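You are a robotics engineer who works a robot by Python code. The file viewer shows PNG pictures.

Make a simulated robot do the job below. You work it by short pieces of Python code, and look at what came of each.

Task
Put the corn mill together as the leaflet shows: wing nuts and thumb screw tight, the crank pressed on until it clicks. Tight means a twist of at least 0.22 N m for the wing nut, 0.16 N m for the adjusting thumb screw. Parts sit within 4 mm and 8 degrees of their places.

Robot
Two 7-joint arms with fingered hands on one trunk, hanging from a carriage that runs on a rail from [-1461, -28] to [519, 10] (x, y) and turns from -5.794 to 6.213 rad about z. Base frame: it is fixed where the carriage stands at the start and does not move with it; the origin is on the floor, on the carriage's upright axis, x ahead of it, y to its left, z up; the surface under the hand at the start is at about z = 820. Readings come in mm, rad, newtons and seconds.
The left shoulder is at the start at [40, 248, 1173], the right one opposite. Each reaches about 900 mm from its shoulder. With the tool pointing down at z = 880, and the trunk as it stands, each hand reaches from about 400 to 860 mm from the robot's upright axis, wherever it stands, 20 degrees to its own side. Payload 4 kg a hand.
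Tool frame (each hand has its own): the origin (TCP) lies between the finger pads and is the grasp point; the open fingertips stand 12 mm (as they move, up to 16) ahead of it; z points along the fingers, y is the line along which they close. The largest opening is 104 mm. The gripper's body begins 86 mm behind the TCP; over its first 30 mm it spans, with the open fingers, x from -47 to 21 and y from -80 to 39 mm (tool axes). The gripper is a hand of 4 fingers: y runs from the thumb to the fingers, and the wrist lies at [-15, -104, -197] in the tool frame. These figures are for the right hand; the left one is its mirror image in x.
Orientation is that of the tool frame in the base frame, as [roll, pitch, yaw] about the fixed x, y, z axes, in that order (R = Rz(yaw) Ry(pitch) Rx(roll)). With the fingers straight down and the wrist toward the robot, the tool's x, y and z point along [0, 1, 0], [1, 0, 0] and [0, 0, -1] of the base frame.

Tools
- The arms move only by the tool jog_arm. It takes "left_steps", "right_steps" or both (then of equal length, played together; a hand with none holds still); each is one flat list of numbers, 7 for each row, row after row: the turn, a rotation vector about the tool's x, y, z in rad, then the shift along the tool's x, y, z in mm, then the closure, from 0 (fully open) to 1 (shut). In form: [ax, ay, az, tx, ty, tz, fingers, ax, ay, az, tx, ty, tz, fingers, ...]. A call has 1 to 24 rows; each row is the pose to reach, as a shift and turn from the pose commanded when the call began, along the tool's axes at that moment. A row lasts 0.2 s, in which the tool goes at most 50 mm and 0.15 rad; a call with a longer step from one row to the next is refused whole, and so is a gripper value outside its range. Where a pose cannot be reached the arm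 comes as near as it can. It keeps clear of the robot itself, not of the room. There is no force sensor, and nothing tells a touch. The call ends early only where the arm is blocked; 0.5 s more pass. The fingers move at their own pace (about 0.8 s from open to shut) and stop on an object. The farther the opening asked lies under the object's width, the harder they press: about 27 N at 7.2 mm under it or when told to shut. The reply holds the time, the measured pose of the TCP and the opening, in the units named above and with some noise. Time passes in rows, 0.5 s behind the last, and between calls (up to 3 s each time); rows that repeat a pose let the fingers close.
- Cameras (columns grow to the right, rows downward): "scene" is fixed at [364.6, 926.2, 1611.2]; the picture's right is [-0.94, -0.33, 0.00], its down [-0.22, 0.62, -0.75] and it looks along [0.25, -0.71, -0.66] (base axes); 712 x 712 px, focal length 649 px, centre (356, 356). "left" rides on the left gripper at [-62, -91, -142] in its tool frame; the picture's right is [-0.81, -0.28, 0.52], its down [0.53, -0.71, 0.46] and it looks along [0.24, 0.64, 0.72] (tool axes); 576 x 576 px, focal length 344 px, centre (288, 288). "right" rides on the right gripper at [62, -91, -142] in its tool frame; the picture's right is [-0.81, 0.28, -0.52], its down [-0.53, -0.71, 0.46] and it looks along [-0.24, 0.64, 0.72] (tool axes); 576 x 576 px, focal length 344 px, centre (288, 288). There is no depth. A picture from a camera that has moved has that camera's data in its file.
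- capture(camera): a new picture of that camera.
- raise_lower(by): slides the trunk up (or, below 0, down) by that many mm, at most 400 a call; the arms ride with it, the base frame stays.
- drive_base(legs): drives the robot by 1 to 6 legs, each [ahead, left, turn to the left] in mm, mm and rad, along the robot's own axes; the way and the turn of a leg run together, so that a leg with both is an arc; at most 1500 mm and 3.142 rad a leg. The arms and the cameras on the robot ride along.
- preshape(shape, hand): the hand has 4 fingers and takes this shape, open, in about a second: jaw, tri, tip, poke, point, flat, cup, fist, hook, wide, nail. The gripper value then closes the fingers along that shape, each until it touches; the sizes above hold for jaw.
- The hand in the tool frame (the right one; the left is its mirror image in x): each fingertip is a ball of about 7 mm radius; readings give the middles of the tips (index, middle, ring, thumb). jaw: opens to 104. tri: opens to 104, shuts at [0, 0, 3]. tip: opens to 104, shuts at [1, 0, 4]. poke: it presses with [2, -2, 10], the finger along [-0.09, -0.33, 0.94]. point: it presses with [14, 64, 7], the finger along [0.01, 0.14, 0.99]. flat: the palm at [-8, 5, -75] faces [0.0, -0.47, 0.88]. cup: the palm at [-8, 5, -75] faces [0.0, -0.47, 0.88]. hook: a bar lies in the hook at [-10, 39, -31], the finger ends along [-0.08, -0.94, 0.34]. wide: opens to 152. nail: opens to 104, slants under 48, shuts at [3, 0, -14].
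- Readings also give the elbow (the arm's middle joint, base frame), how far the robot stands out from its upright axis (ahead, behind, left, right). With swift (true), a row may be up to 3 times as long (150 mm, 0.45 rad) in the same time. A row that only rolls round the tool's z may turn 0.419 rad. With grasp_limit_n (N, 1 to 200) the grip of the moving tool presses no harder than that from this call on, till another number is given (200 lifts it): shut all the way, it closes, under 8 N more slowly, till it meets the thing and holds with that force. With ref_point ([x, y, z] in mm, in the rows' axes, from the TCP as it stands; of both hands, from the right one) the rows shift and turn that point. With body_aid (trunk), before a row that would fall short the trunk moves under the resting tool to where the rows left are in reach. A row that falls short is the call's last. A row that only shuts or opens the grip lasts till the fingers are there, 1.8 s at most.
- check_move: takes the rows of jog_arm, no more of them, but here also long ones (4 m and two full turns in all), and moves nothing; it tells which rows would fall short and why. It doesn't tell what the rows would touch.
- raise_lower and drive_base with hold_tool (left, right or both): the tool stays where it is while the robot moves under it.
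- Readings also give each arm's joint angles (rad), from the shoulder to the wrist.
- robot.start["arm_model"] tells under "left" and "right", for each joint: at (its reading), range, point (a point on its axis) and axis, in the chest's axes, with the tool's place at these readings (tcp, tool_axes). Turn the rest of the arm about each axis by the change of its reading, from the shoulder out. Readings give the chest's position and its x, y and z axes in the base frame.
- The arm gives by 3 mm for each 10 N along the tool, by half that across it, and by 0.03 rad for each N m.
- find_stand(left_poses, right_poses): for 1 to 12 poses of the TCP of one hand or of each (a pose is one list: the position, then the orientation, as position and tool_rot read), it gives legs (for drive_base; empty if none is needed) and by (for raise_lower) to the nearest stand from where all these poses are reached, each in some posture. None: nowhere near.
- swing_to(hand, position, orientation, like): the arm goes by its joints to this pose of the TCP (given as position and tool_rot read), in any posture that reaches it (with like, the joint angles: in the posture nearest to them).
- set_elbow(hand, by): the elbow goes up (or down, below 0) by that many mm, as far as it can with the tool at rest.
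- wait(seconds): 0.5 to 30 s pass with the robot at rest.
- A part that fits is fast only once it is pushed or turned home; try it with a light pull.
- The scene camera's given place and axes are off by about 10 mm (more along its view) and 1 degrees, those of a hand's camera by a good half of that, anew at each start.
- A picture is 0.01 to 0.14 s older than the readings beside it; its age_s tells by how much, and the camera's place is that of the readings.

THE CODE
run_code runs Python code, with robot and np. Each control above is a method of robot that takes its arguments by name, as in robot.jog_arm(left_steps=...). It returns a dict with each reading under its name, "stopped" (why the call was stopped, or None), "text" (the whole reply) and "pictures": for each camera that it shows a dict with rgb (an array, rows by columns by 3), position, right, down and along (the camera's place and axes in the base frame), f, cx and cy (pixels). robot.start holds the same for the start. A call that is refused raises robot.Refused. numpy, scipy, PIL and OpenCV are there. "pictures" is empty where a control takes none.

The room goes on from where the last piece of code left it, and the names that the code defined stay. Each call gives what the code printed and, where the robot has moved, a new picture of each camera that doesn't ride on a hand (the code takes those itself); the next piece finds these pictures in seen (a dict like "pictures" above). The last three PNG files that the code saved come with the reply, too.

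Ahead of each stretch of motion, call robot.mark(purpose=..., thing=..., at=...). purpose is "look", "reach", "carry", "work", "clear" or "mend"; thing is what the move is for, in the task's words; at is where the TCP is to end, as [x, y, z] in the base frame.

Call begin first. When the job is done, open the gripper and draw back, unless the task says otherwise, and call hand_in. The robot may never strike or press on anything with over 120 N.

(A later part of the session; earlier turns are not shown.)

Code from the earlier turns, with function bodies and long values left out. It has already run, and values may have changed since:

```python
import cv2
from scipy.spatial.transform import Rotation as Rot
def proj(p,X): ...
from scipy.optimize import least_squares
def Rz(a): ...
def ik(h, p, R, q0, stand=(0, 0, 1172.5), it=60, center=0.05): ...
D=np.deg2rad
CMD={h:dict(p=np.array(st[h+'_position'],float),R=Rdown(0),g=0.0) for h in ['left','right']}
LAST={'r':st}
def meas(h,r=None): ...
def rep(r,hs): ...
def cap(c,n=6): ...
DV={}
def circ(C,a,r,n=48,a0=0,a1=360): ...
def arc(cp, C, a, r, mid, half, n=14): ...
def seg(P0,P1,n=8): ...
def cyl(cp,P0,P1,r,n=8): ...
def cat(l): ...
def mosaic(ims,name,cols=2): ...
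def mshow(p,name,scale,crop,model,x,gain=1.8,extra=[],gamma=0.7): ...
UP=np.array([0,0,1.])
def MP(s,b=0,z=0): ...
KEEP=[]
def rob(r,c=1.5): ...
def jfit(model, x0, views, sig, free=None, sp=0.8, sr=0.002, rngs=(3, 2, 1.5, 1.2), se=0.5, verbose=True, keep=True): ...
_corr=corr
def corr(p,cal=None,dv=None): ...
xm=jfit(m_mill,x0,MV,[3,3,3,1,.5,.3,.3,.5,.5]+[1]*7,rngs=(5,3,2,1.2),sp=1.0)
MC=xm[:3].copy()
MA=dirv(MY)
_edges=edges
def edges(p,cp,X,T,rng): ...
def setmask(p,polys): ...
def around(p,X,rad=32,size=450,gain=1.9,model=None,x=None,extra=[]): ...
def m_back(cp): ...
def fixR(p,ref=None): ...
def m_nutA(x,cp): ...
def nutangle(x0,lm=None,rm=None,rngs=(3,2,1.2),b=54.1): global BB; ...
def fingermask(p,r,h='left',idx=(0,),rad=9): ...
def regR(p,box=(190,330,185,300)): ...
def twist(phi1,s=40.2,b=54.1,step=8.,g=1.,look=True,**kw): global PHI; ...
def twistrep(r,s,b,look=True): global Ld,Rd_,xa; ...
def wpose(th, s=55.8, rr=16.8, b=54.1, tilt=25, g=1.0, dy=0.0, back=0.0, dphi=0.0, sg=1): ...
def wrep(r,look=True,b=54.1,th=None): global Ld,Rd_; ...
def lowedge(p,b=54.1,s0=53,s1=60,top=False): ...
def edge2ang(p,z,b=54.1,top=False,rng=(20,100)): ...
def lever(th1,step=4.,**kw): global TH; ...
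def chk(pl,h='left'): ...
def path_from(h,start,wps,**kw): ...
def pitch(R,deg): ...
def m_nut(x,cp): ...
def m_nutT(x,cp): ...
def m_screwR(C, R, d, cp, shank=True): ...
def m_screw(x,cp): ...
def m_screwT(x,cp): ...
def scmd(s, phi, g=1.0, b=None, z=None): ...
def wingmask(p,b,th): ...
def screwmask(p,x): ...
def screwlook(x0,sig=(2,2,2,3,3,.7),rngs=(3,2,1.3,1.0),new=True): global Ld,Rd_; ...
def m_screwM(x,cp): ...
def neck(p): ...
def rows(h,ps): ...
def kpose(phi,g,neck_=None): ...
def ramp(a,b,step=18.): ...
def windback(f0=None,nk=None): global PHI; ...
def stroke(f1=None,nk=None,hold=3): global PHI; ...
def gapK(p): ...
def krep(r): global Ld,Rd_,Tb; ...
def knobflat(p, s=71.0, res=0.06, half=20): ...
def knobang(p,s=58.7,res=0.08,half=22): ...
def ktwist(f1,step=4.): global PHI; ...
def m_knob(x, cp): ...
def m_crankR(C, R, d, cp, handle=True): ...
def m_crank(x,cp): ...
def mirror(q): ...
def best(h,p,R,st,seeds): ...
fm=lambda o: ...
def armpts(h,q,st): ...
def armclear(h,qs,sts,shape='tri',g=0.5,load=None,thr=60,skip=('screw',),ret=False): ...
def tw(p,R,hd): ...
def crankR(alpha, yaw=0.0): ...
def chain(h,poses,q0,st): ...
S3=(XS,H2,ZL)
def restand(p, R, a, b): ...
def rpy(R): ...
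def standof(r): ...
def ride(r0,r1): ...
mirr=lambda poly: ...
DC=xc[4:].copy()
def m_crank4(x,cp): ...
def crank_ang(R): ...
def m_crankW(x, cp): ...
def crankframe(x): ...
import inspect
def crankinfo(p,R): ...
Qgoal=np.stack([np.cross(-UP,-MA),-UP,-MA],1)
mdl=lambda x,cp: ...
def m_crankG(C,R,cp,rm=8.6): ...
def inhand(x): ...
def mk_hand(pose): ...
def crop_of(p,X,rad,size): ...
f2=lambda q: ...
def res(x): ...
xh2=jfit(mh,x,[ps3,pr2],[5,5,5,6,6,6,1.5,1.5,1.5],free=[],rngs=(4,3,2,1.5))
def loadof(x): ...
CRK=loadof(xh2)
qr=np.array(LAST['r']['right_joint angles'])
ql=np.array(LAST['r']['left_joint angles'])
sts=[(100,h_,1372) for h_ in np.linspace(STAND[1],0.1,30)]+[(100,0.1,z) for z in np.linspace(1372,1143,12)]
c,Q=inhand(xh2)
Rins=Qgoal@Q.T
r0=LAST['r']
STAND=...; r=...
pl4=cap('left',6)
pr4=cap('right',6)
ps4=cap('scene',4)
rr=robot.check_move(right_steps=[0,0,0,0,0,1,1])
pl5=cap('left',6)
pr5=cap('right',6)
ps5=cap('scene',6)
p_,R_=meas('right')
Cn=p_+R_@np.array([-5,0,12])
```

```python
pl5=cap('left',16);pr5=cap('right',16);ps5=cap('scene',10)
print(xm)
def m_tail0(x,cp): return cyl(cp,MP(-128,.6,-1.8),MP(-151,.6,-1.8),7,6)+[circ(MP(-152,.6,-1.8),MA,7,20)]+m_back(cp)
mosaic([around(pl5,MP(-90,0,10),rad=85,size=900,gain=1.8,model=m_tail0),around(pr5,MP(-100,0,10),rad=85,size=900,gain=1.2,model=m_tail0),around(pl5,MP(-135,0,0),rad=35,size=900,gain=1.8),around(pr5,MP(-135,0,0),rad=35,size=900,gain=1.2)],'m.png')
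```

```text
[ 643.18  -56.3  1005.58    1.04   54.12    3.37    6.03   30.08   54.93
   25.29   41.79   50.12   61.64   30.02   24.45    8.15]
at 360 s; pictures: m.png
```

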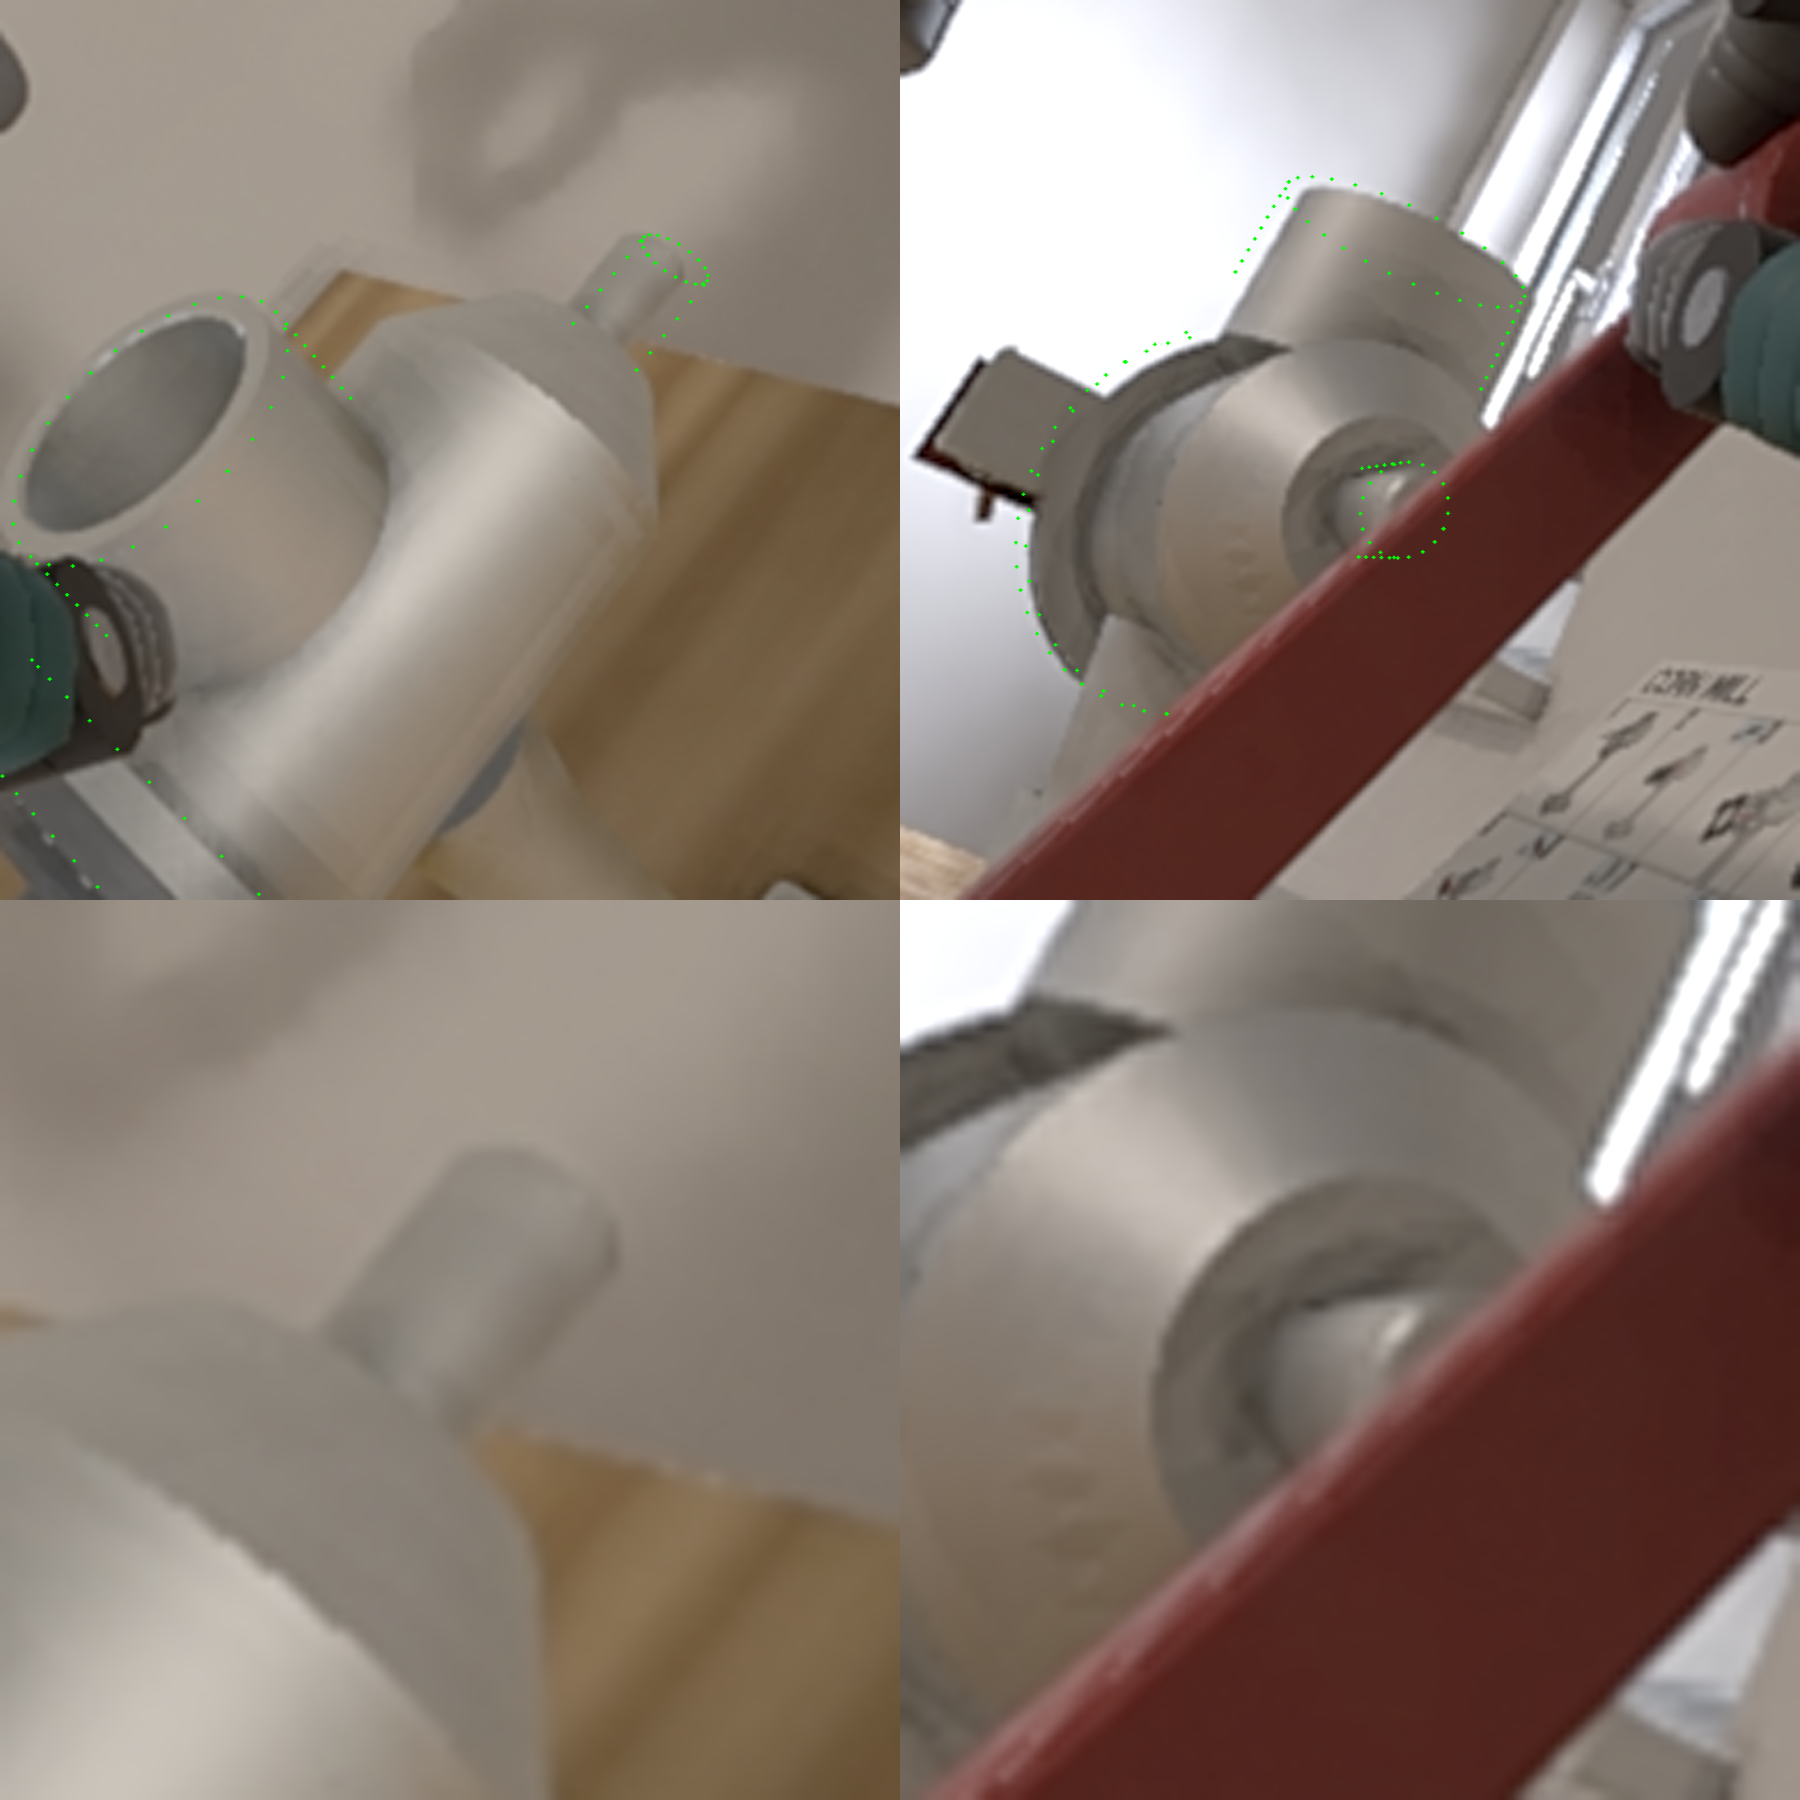

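```python
def conesil(cp,P0,r0,P1,r1,sg,n=5):
    a=(P1-P0)/np.linalg.norm(P1-P0);k=(r1-r0)/np.linalg.norm(P1-P0);w=cp['position']-P0;wa=w@a;e1=w-a*wa;d=np.linalg.norm(e1);e1/=d;e2=np.cross(a,e1)
    c=(r0+k*wa)/d
    if abs(c)>=1: return []
    e=c*e1+sg*np.sqrt(1-c*c)*e2;A=P0+e*r0;B=P1+e*r1
    return [seg(A+(B-A)*.15,A+(B-A)*.85,n)]
def m_rear(y,cp,tail=True):
    rb,s1,s2,r2,s3,tb,tz,rt=y;hs,rt_,rp,lp,lt,rb_,rf,ys,zs,ro,ri,tf=xm[4:];T=MC-MA*ys+[0,0,zs];out=[]
    if cp['cam']=='left':
        out+=[circ(T,UP,ri,30),arc(cp,T,UP,ro,180,100,18)]+cyl(cp,T-[0,0,3],T-[0,0,18],ro,5)
        out+=cyl(cp,MP(-85,0,0),MP(s1+2,0,0),rb,8)+[arc(cp,MP(s1,0,0),MA,rb,0,65,24),arc(cp,MP(s2,0,0),MA,r2,0,60,12),arc(cp,MC-MA*tf,MA,rf,0,50,12)]
        lo=min(cyl(cp,MP(-25,0,0),MP(-80,0,0),rb,12),key=lambda o:o[0][:,2].mean());out+=[lo]
        for sg in (-1,1): out+=conesil(cp,MP(s1,0,0),rb,MP(s2,0,0),r2,sg)
        if tail: out+=cyl(cp,MP(s2-9,tb,tz),MP(s3+2.5,tb,tz),rt,8)+[arc(cp,MP(s3,tb,tz),MA,rt-1,0,50,8)]
    else:
        out+=[arc(cp,T,UP,ro,0,75,18)]+cyl(cp,T-[0,0,3],T-[0,0,22],ro,6)
        out+=[circ(MP(s1,0,0),MA,rb,48),circ(MP(s2,0,0),MA,r2,36),arc(cp,MC-MA*tf/2,MA,rf,0,55,20)]
        if tail: out+=cyl(cp,MP(s2-5,tb,tz),MP(s3+3,tb,tz),rt,8)
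    return out
fl=crop_of(pl5,MP(-90,0,10),85,900);fr=crop_of(pr5,MP(-100,0,10),85,900)
setmask(pl5,[np.array([fl(q) for q in [(-200,500),(0,545),(120,555),(185,620),(185,720),(140,775),(0,810),(-200,810)]])])
setmask(pr5,[np.array([fr(q) for q in [(45,900),(730,300),(900,100),(1000,300),(830,440),(370,910)]])])
# seed the two views from hand-picked points
def seed(z):
    y=z[:4];cl=corr(pl5,dv=z[4:10]);cr=corr(pr5,dv=z[10:16]);T=MC-MA*xm[11]+[0,0,xm[12]];rb,s1,s2,r2=y
    def on(cp,X,pts): 
        u=proj(cp,X);return [np.linalg.norm(u-q,axis=1).min() for q in pts]
    C=lambda P,a,r:circ(P,a,r,720)[0]
    e=on(cl,C(T,UP,xm[14]),[fl(q) for q in [(245,340),(205,318),(26,500),(60,533),(170,482),(100,375)]])
    e+=on(cl,C(MP(s1,0,0),MA,rb),[fl(q) for q in [(435,345),(530,393),(600,465),(645,530)]])
    e+=on(cl,C(MP(s2,0,0),MA,r2),[fl(q) for q in [(530,293),(590,320),(640,365)]])
    e+=on(cr,C(MP(s2,0,0),MA,r2),[fr(q) for q in [(383,520),(480,417),(410,445),(400,575),(540,440)]])
    e+=on(cr,C(MP(s1,0,0),MA,rb),[fr(q) for q in [(258,520),(450,338),(310,400),(285,630),(560,385)]])
    e+=on(cr,C(T,UP,xm[13]),[fr(q) for q in [(420,187),(530,217),(610,270)]])
    e+=on(cr,C(MC-MA*4,MA,xm[10]),[fr(q) for q in [(128,560),(160,660),(215,395),(310,340)]])
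    return np.r_[np.array(e)/.5,z[4:16]/np.tile(np.r_[[.004]*3,[2.]*3],2),(y-[29,-110,-126,16])/5]
o=least_squares(seed,np.r_[29,-110,-126,16,np.zeros(12)],x_scale=np.r_[1,1,1,1,np.tile(np.r_[[.004]*3,[2.]*3],2)]);z=o.x;print(z[:4],z[4:7]*1000,z[7:10],z[10:13]*1000,z[13:16],np.abs(o.fun).max())
DV[id(pl5)]=z[4:10];DV[id(pr5)]=z[10:16];KEEP+=[pl5,pr5]
yr=jfit(m_rear,np.r_[z[:4],-151,0.3,-1,7],[pl5,pr5],[2,3,3,2,3,1,1,.2],sp=2,sr=.004,rngs=(2.5,2,1.5,1.2))
mosaic([around(pl5,MP(-90,0,10),rad=85,size=900,gain=1.8,model=m_rear,x=yr),around(pr5,MP(-100,0,10),rad=85,size=900,gain=1.2,model=m_rear,x=yr),around(pl5,MP(-135,0,0),rad=35,size=900,gain=1.8,model=m_rear,x=yr),around(pr5,MP(-135,0,0),rad=35,size=900,gain=1.2,model=m_rear,x=yr)],'m.png')
```

```text
[  30.99 -114.24 -125.2    15.04] [ -4.6  -11.67  -5.23] [ 4.54 -0.29  1.  ] [ 5.99 -1.45  5.79] [-0.45  0.64  0.78] 13.689466496293175
  dv left [ 2.99 -0.06 -1.28] [ 2.14  1.09 -2.37]
  dv right [8.55 1.96 0.58] [-3.54  1.31  1.79]
fit [  32.49 -112.52 -125.36   15.55 -152.32    0.52   -0.6     6.94] 
 sd [0.13 0.4  0.28 0.13 0.38 0.27 0.21 0.1 ]
at 360 s; pictures: m.png
```

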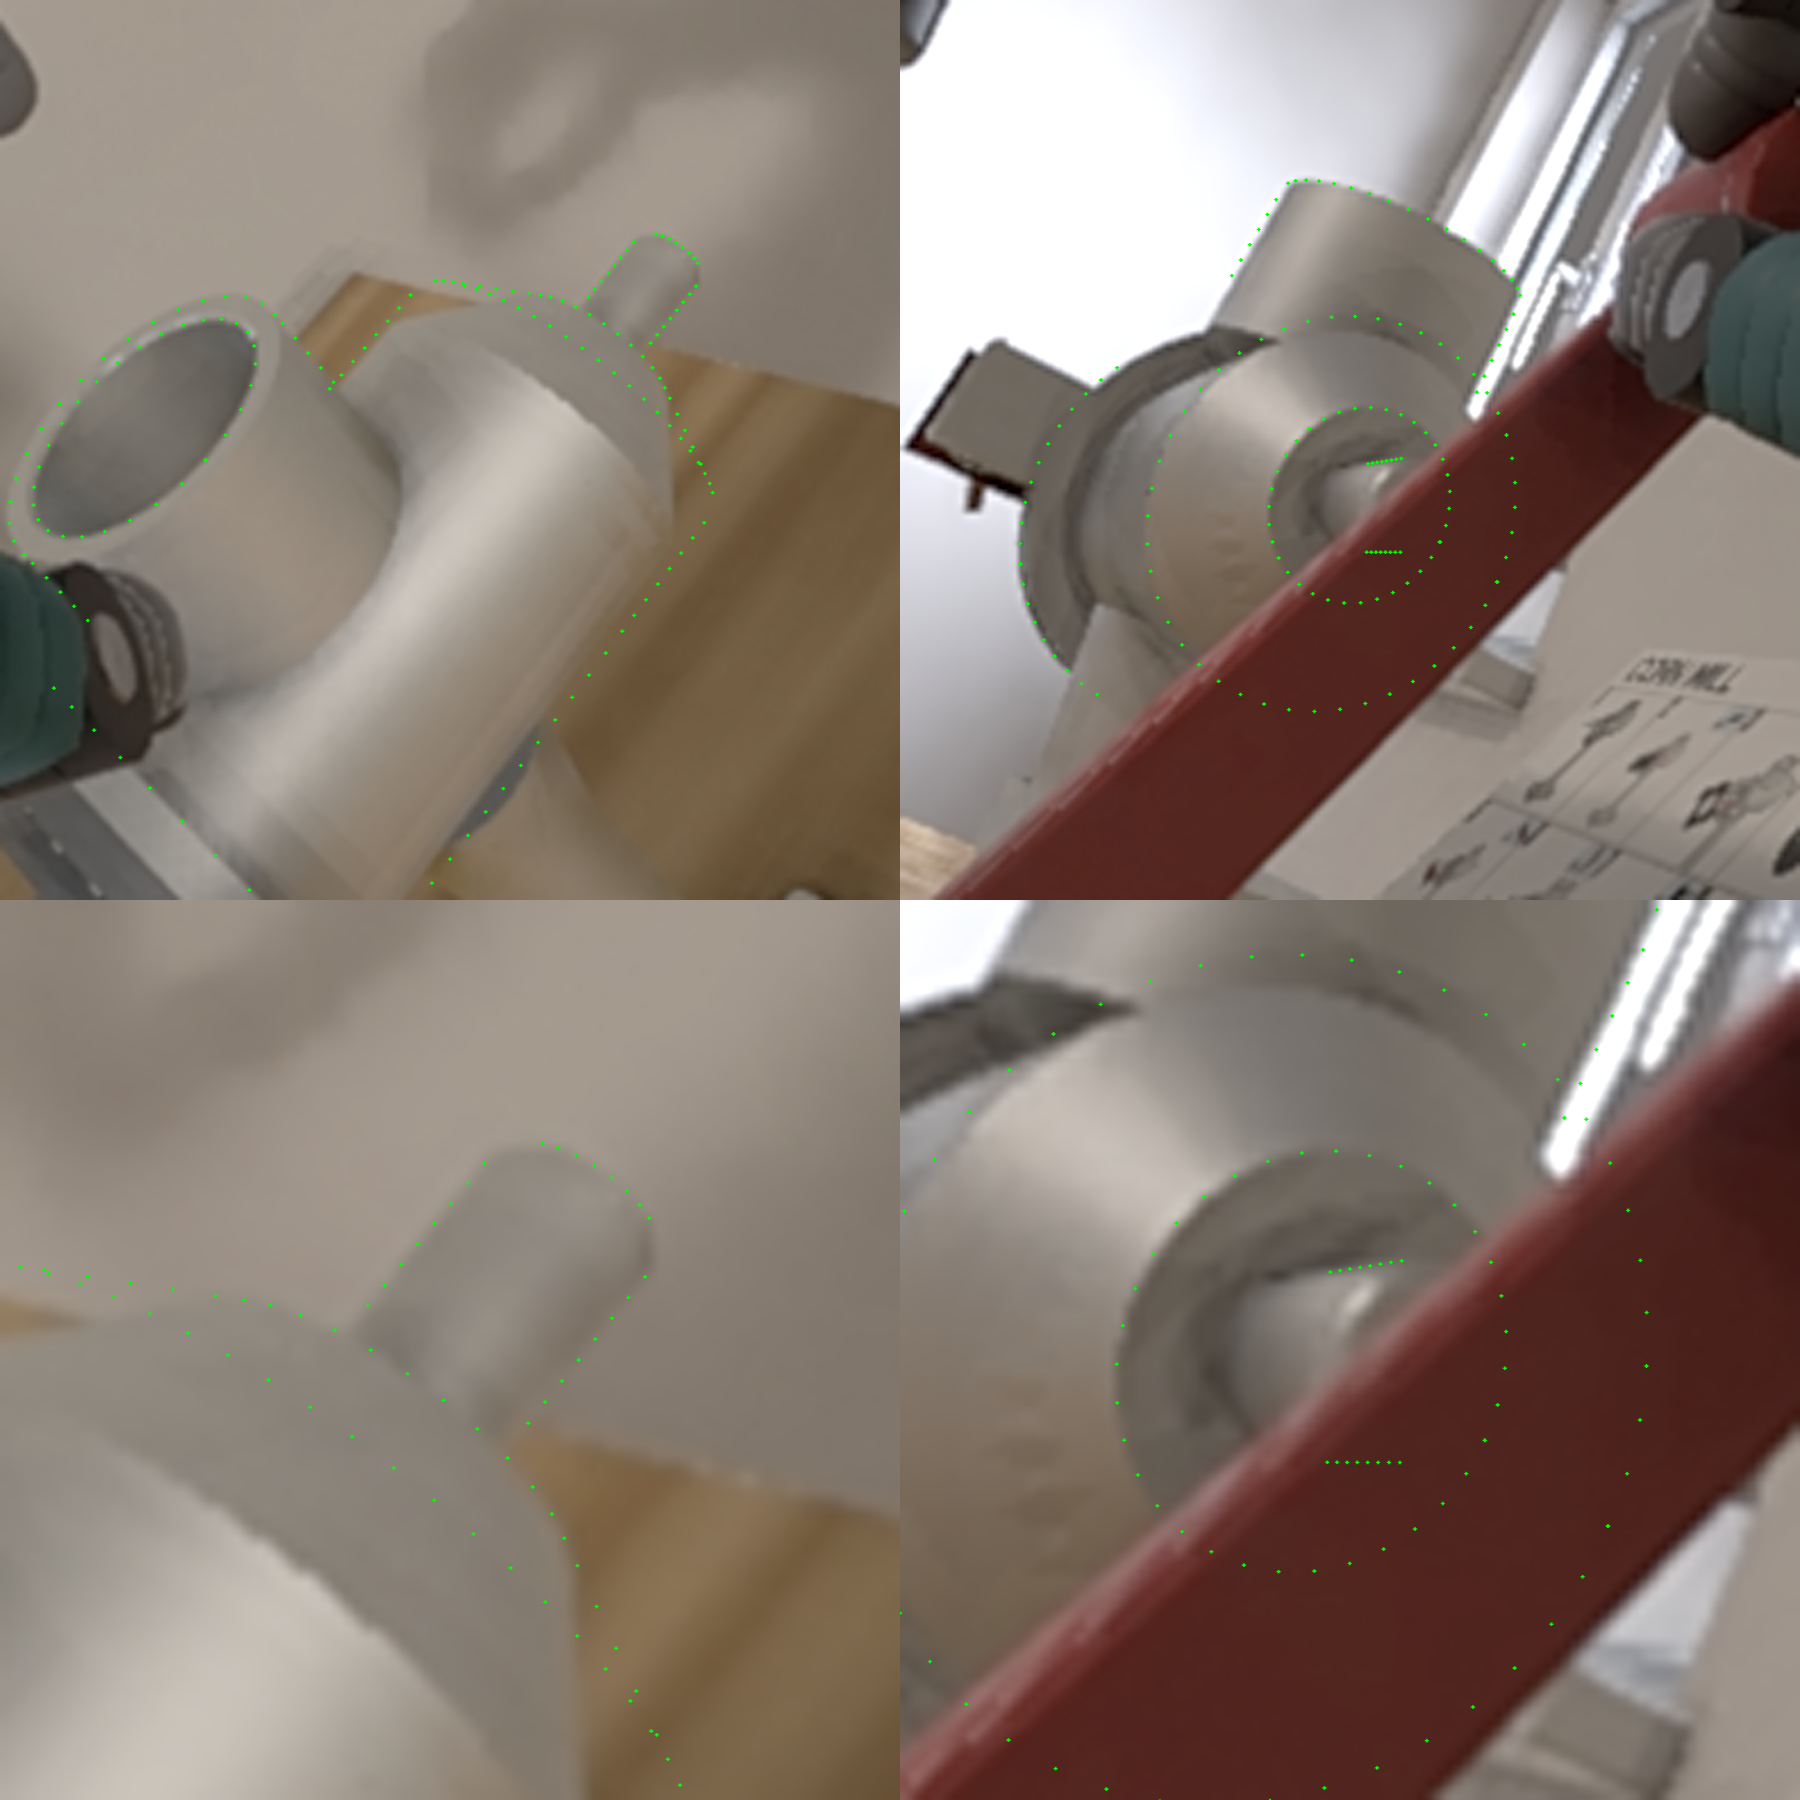

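```python
DV[id(pl5)]=np.r_[0,0,0,2.1,1.1,-2.4];DV[id(pr5)]=np.r_[.004,0,0,-3,1,1.5]
yr=jfit(m_rear,np.r_[30,-100.5,-125,15.3,-152,0.3,-.6,7],[pl5,pr5],[1,3,3,2,3,1,1,.2],sp=2,sr=.004,rngs=(3,2,1.5,1.2))
# the crank, in the base frame
def cw(x): return np.array(x[:3]),Rot.from_rotvec(D(np.array(x[3:6]))).as_matrix()@Qgoal
def m_cw(x,cp):
    C,Q=cw(x);out=m_crankG(C+(x[6:9] if cp['cam']=='scene' and len(x)>6 else 0),Q,cp)
    if cp['cam']=='left':
        out=out[:-3]
        out+=[arc(cp,C,Q[:,2],7.9,0,70,12)]
    return out
f5=crop_of(ps5,Cn+[0,0,-40],130,600);g5=crop_of(dict(pl5),Cn,50,600)
print(proj(corr(pl5),Cn))
def res(x):
    C,Q=cw(x);u,v,n=Q.T;cs,cl,cr=corr(ps5),corr(pl5),corr(pr5)
    dl=lambda cp,m:(lambda a,b:((b-a)[0]*(m-a)[1]-(b-a)[1]*(m-a)[0])/np.linalg.norm(b-a))(proj(cp,C+v*40+n*3),proj(cp,C+v*80+n*3))
    return np.r_[proj(cs,C+x[6:9])-f5((308,226)),proj(cs,C+v*141+x[6:9])-f5((398,503)),(proj(cs,C+v*141+n*85+x[6:9])-f5((440,398)))*.4,proj(cl,C)-np.array([770,381])/1.55,dl(cl,np.array([890,448])/1.55),dl(cr,np.array([990-893,890])/1.55),(proj(cr,C+n*29)-np.array([1362-893,560])/1.55)*.5,x[6:9]/1.5]
o=least_squares(res,np.r_[Cn+[0,12,0],0,25,0,0,0,0]);xc=o.x;print(xc,o.fun)
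mosaic([around(pl5,MP(-90,0,10),rad=85,size=600,gain=1.8,model=m_rear,x=yr),around(pr5,MP(-100,0,10),rad=85,size=600,gain=1.2,model=m_rear,x=yr),around(ps5,Cn+[0,0,-40],rad=130,size=600,gain=2.4,model=m_cw,x=xc),
 around(pl5,Cn,rad=50,size=600,gain=2.2,model=m_cw,x=xc),mshow(pr5,None,600/330,(30,246,360,576),m_cw,xc,1.6)],'m.png',cols=3)
```

```text
dv left [-2.23  1.98 -1.21] [ 1.7  -0.31 -2.54]
  dv right [7.   2.32 0.25] [-3.74  0.67  2.02]
fit [  31.1  -103.34 -125.5    15.68 -152.21   -0.09   -0.73    6.94] 
 sd [0.09 0.19 0.26 0.13 0.36 0.24 0.19 0.1 ]
[500.44 238.49]
[ 640.14 -299.61 1030.95   -5.97   24.14    7.23    3.79    1.01   -0.5 ] [ 0.12  0.3   3.86 -0.47 -0.64  0.13  0.76  0.28 -1.81  0.35  1.05 -1.39
  2.53  0.67 -0.33]
at 360 s; pictures: m.png
```

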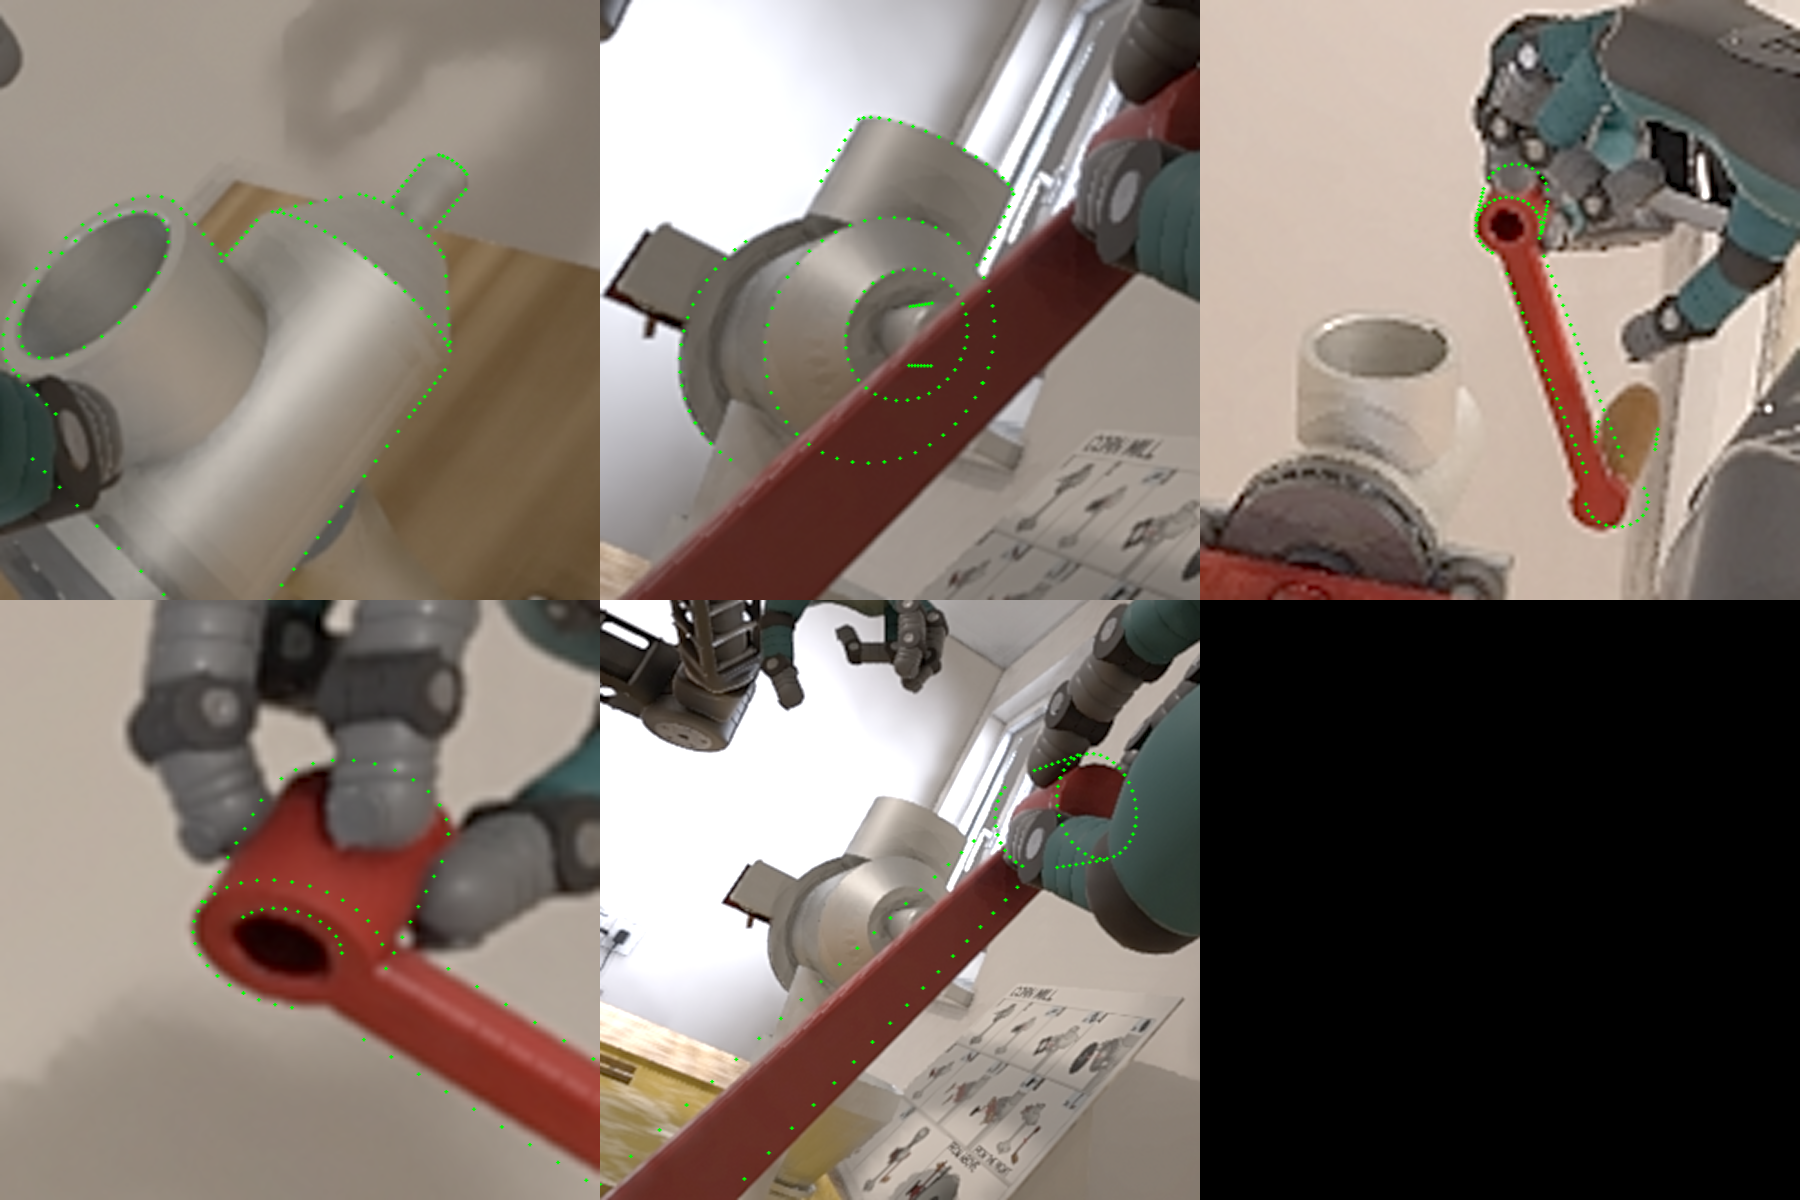

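```python
def gfit(parts,x0,sig,views,rngs=(3,2,1.5,1.2),sp=2.,sr=.004,verbose=True,prior=None,dv0=None):
    # parts: list of (model(x,cp), {id(view):masks}); views absent from a part's dict are skipped
    x0=np.array(x0,float);sig=np.array(sig,float);nx=len(x0);sg=np.r_[[sr]*3,[sp]*3];xp=x0 if prior is None else np.array(prior,float)
    dv0=dv0 or {}
    b=[dv0.get(p['cam'],np.zeros(6)) for p in views]
    z=np.r_[(x0-xp)/sig,np.concatenate([(DV.get(id(p),b[i])-b[i])/sg for i,p in enumerate(views)])]
    cams=lambda z:[corr(p,dv=(b[i]+z[nx+6*i:nx+6*i+6]*sg)*(p['cam']!='scene')) for i,p in enumerate(views)]
    for rng in rngs:
        E=[]
        for i,(p,cp) in enumerate(zip(views,cams(z))):
            for m,mk in parts:
                if id(p) in mk:
                    setmask(p,mk[id(p)]);E.append((i,m,edges(p,cp,*cat(m(xp+z[:nx]*sig,cp)),rng)))
        def res(z):
            x=xp+z[:nx]*sig;cs=cams(z)
            return np.concatenate([rob(((proj(cs[i],cat(m(x,cs[i]))[0])-e[0])*e[1]).sum(1)/.5)*e[2] for i,m,e in E]+[z])
        o=least_squares(res,z,max_nfev=15);z=o.x
    x=xp+z[:nx]*sig;sd=np.sqrt(np.diag(np.linalg.inv(o.jac.T@o.jac)))[:nx]*sig
    for i,p in enumerate(views):
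        if p['cam']!='scene':
            DV[id(p)]=b[i]+z[nx+6*i:nx+6*i+6]*sg;KEEP.append(p)
            if verbose: print('  dv',p['cam'],DV[id(p)][:3]*1000,DV[id(p)][3:])
    if verbose: print('fit',x,'\n sd',sd,'cost',round(o.cost))
    return x
mkL=[np.array([fl(q) for q in [(-200,500),(0,545),(120,555),(185,620),(185,720),(140,775),(0,810),(-200,810)]])]
mkR=[np.array([fr(q) for q in [(45,900),(730,300),(900,100),(1000,300),(830,440),(370,910)]])]
g5=crop_of(pl5,Cn,50,600);h5=lambda q:np.array(q,float)*330/600+[30,246]
ckL=[np.array([g5(q) for q in [(325,150),(328,235),(370,255),(420,245),(440,205),(440,150)]]),np.array([g5(q) for q in [(170,260),(225,262),(268,195),(250,150),(170,150)]])]
ckR=[np.array([h5(q) for q in [(400,255),(412,215),(445,205),(470,222),(505,213),(530,160),(600,100),(600,380),(450,290),(415,280)]]),np.array([h5(q) for q in [(425,150),(440,192),(470,180),(490,150)]])]
ckS=[np.array([f5(q) for q in [(285,150),(290,188),(335,192),(345,150)]])]
def res2(w):
    x=w[:9];C,Q=cw(x);u,v,n=Q.T;cs,cl,cr=corr(ps5),corr(pl5),corr(pr5,dv=np.zeros(6))
    dl=lambda cp,m:(lambda a,b:((b-a)[0]*(m-a)[1]-(b-a)[1]*(m-a)[0])/np.linalg.norm(b-a))(proj(cp,C+v*40+n*3),proj(cp,C+v*80+n*3))
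    return np.r_[proj(cs,C+x[6:9])-f5((308,226)),proj(cs,C+v*141+x[6:9])-f5((398,503)),(proj(cs,C+v*141+n*85+x[6:9])-f5((440,398)))*.4,proj(cl,C)-g5((283,342)),dl(cl,g5((600,527))),dl(cr,h5((75,600)))*.3,dl(cr,h5((400,292)))*.3,x[6:9]/1.5]
o=least_squares(res2,xc);xc=o.x;print(xc,o.fun)
mosaic([around(ps5,Cn+[0,0,-40],rad=130,size=600,gain=2.4,model=m_cw,x=xc),around(pl5,Cn,rad=50,size=600,gain=2.2,model=m_cw,x=xc),mshow(pr5,None,600/330,(30,246,360,576),m_cw,xc,1.6)],'m.png',cols=3)
```

```text
[ 645.84 -305.49 1028.21   -5.12   23.69    1.32    1.6     0.32   -0.13] [-0.8  -0.2   2.27  0.11  0.32  0.47  0.12 -0.57 -0.75  1.32 -1.27  1.07
  0.21 -0.09]
at 360 s; pictures: m.png
```

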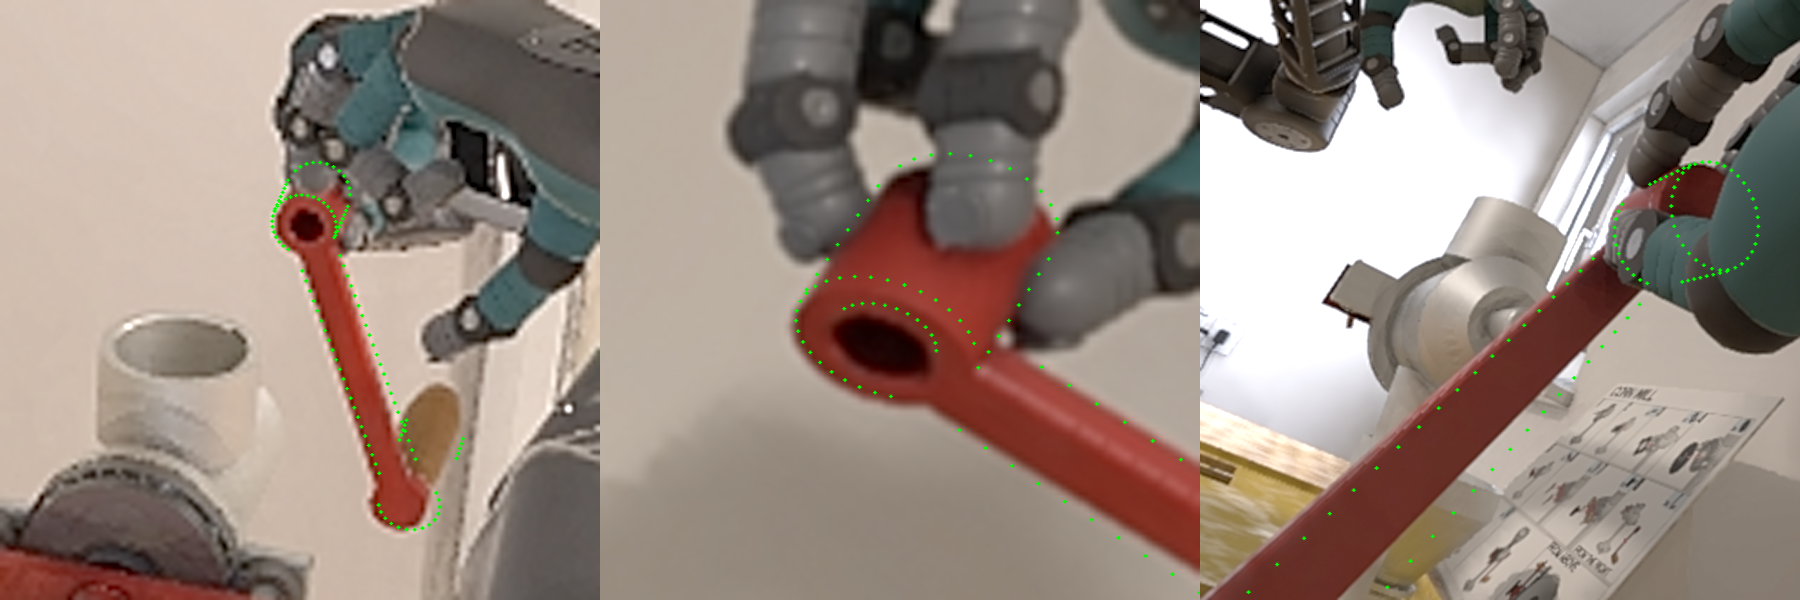

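```python
from scipy import ndimage as ndi
def redsdf(p,up=4,thr=None):
    a=p['rgbf'];red=a[...,0]-np.maximum(a[...,1],a[...,2]);s=red/(a[...,0]+12)
    S=cv2.resize(s,None,fx=up,fy=up,interpolation=cv2.INTER_CUBIC);m=S>(thr or 0.33)
    m=ndi.binary_fill_holes(m) if p['cam']!='scene' else m
    d=(ndi.distance_transform_edt(~m)-ndi.distance_transform_edt(m))/up
    return d,m
def sdf_at(d,uv,up=4): return ndi.map_coordinates(d,[uv[:,1]*up-.5,uv[:,0]*up-.5],order=1,mode='nearest')
SD={id(p):redsdf(p) for p in (pl5,pr5,ps5)}
ims=[]
for p,cr_ in ((pl5,(456,190,576,310)),(pr5,(30,286,320,576)),(ps5,(400,155,490,245))):
    a=mshow(p,None,600/(cr_[2]-cr_[0]),cr_,None,None,2.0);m=SD[id(p)][1][cr_[1]*4:cr_[3]*4,cr_[0]*4:cr_[2]*4].astype(np.uint8)
    m=cv2.resize(m,a.shape[:2][::-1],interpolation=cv2.INTER_NEAREST);cs,_=cv2.findContours(m,cv2.RETR_LIST,cv2.CHAIN_APPROX_NONE);cv2.drawContours(a,cs,-1,(0,255,255),1);ims.append(a)
mosaic(ims,'m.png',cols=3)
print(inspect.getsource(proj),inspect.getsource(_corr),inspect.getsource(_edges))
```

```text
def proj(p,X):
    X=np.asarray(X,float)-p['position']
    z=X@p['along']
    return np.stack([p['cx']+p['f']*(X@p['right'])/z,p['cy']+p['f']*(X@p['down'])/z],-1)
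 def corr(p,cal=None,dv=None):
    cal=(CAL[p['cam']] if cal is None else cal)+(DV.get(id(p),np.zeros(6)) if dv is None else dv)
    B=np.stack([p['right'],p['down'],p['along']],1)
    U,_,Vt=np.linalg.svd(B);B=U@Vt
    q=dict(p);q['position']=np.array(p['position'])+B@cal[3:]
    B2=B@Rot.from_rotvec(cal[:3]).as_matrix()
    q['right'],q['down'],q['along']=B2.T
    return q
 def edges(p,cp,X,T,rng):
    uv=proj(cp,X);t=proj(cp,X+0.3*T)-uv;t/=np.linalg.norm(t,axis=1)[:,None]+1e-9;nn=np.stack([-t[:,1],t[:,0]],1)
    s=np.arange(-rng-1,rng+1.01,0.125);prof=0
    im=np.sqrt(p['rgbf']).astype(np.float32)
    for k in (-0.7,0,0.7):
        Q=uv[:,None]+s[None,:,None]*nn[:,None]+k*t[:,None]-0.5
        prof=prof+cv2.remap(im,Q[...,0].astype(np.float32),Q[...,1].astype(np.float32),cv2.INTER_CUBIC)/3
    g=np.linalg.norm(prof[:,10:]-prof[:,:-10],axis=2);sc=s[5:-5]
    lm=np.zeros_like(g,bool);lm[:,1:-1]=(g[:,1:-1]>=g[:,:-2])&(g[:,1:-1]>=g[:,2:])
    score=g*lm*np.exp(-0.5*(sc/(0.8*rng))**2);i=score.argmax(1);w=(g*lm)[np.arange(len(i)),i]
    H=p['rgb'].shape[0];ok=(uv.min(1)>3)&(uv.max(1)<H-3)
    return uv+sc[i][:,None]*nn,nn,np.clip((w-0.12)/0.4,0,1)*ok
at 360 s; pictures: m.png
```

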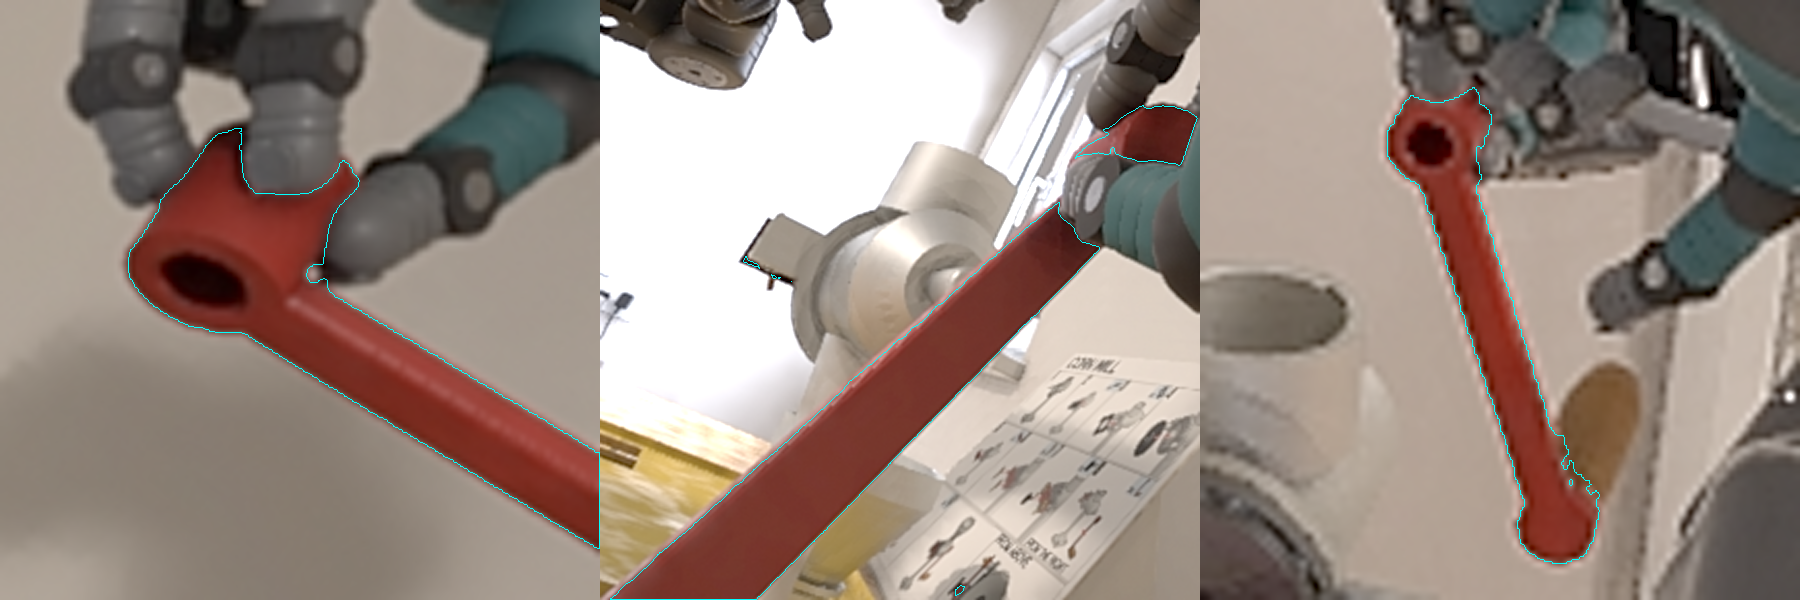

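```python
def contour(p,keep,drop=(),step=6):
    m=redsdf(p)[1].astype(np.uint8);cs,_=cv2.findContours(m,cv2.RETR_LIST,cv2.CHAIN_APPROX_NONE)
    P=np.concatenate([c[::step,0] for c in cs if len(c)>60]).astype(float);P=(P+.5)/4;H=p['rgb'].shape[0]
    ins=lambda poly,q:cv2.pointPolygonTest(np.float32(poly),(float(q[0]),float(q[1])),False)>=0
    return np.array([q for q in P if q.min()>2 and q.max()<H-2 and any(ins(k,q) for k in keep) and not any(ins(k,q) for k in drop)])
def polysd(U,P):
    h=U[cv2.convexHull(np.float32(U),returnPoints=False)[:,0]];e=np.roll(h,-1,0)-h;L=np.linalg.norm(e,axis=1)+1e-9;nrm=np.stack([e[:,1],-e[:,0]],1)/L[:,None]
    if ((h.mean(0)-h[0])@nrm[0])>0: nrm=-nrm
    return (P@nrm.T-(h*nrm).sum(1)).max(1)
def crank_sd(cp,C,Q,d,P):
    rh,hh,w,t=d;u,v,n=Q.T;a=np.linspace(0,2*np.pi,48,endpoint=False)[:,None];ring=np.cos(a)*u+np.sin(a)*v
    hub=np.concatenate([C+ring*(rh-.6),C+ring*rh+n*.6,C+ring*rh+n*(hh-.6),C+ring*(rh-.6)+n*hh])
    sec=np.array([(sx*(w-k),z) for sx in(-1,1) for k,z in ((1,0),(0,1),(0,t-1),(1,t))]);arm=np.concatenate([C+v*l+sec[:,:1]*u+sec[:,1:]*n for l in (0,141)])
    boss=np.concatenate([C+v*141+ring*13.6,C+v*141+ring*13.6+n*t])
    ds=[polysd(proj(cp,hub),P),polysd(proj(cp,arm),P)]
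    if cp['cam']!='right': ds.append(polysd(proj(cp,boss),P))
    return np.min(ds,0)
def m_cs(C,Q,d,cp):
    global DC
    save=DC;DC=np.array([d[0],d[1],141,d[2],d[3],13.6,13.6])
    try: return m_crankG(C,Q,cp)
    finally: DC=save
k1=lambda q:np.array(q,float)*.2+[456,190];k2=lambda q:np.array(q,float)*290/600+[30,286];k3=lambda q:np.array(q,float)*.15+[400,155]
PL=contour(pl5,[k1([(100,205),(165,200),(200,140),(228,110),(228,200),(260,290),(345,295),(600,430),(600,600),(100,400)]),k1([(345,150),(370,150),(370,185),(350,180)])])
PR=contour(pr5,[k2([(0,580),(440,200),(450,215),(490,262),(170,600),(0,600)]),k2([(555,95),(592,95),(592,125),(555,115)])])
PS=contour(ps5,[k3([(170,120),(205,120),(230,185),(290,200),(355,420),(340,470),(410,520),(400,580),(290,570),(170,190)])])
print(len(PL),len(PR),len(PS))
def cfit(x0,y0,d0,items,dsig,rngs=(2,1.5),ysig=(1,3,3,2,3,1,1,.2),dv0=None,sp=2.,sr=.004,xs=(8,8,8,8,8,8,1.5,1.5,1.5),pts=None):
    views=[it[0] for it in items];sg=np.r_[[sr]*3,[sp]*3];dv0=dv0 or {};b=[dv0.get(p['cam'],np.zeros(6)) for p in views]
    w0=np.r_[x0,y0,d0,np.zeros(len(views))];sig=np.r_[xs,ysig,dsig,[.25]*len(views)];nx=len(w0)
    z=np.r_[np.zeros(nx),np.concatenate([(DV.get(id(p),b[i])-b[i])/sg for i,p in enumerate(views)])]
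    cams=lambda z:[corr(p,dv=(b[i]+z[nx+6*i:nx+6*i+6]*sg)*(p['cam']!='scene')) for i,p in enumerate(views)]
    for rng in rngs:
        w=w0+z[:nx]*sig;E=[]
        for (p,P,mk),cp in zip(items,cams(z)):
            if mk is None: E.append(None)
            else: setmask(p,mk);E.append(edges(p,cp,*cat(m_rear(w[9:17],cp)),rng))
        def res(z):
            w=w0+z[:nx]*sig;C,Q=cw(w);out=[];cs=cams(z)
            for i,((p,P,mk),cp,e) in enumerate(zip(items,cs,E)):
                if P is not None and len(P): out.append(rob((crank_sd(cp,C+(w[6:9] if p['cam']=='scene' else 0),Q,w[17:21],P)-w[21+i])/.5))
                if e is not None: out.append(rob(((proj(cp,cat(m_rear(w[9:17],cp))[0])-e[0])*e[1]).sum(1)/.5)*e[2])
            if pts: out.append(pts(w,cs))
            return np.concatenate(out+[z])
        o=least_squares(res,z,max_nfev=25);z=o.x
    w=w0+z[:nx]*sig;sd=np.sqrt(np.diag(np.linalg.inv(o.jac.T@o.jac)))[:nx]*sig
    for i,p in enumerate(views):
        if p['cam']!='scene':
            DV[id(p)]=b[i]+z[nx+6*i:nx+6*i+6]*sg;KEEP.append(p);print('  dv',p['cam'],DV[id(p)][:3]*1000,DV[id(p)][3:])
    print('crank',w[:9],'\n sd',sd[:9],'\n rear',w[9:17],'dims',w[17:21],'bias',w[21:],'cost',round(o.cost))
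    return w[:9],w[9:17],w[17:21]
def pts5(w,cs):
    C,Q=cw(w);u,v,n=Q.T
    return np.r_[(proj(cs[0],C)-k1((205,279)))/.3,(proj(cs[2],C+w[6:9])-k3((231,143)))/.3,(proj(cs[2],C+w[6:9]+v*141+n*62)-k3((403,415)))/.7]
xc,yr2,dc=cfit(xc,yr,[13.8,29.5,8,6.5],[(pl5,PL,mkL),(pr5,PR,mkR),(ps5,PS,None)],[.5,1,.5,1],pts=pts5)
mc=lambda x,cp:m_cs(cw(x)[0]+(x[6:9] if cp['cam']=='scene' else 0),cw(x)[1],dc,cp)+(m_rear(yr2,cp) if cp['cam']!='scene' else [])
mosaic([mshow(p,None,600/(c_[2]-c_[0]),c_,mc,xc,2.0) for p,c_ in ((pl5,(456,190,576,310)),(pr5,(30,286,320,576)),(ps5,(400,155,490,245)))],'m.png',cols=3)
```

```text
118 275 77
  dv left [-0.24 -2.04  3.89] [ 3.18 -0.05 -2.97]
  dv right [12.45 -1.25 -9.93] [-3.77  1.48  1.59]
crank [ 644.39 -303.25 1027.26   -6.14   25.25    2.29    4.66    0.4     0.37] 
 sd [0.31 0.53 0.35 0.25 0.15 0.51 0.51 1.33 0.8 ] 
 rear [  31.02 -103.26 -125.36   15.6  -151.88   -0.19   -0.83    6.91] dims [13.73 28.51  7.22  6.91] bias [ 0.05 -0.07 -0.04] cost 263
at 360 s; pictures: m.png
```

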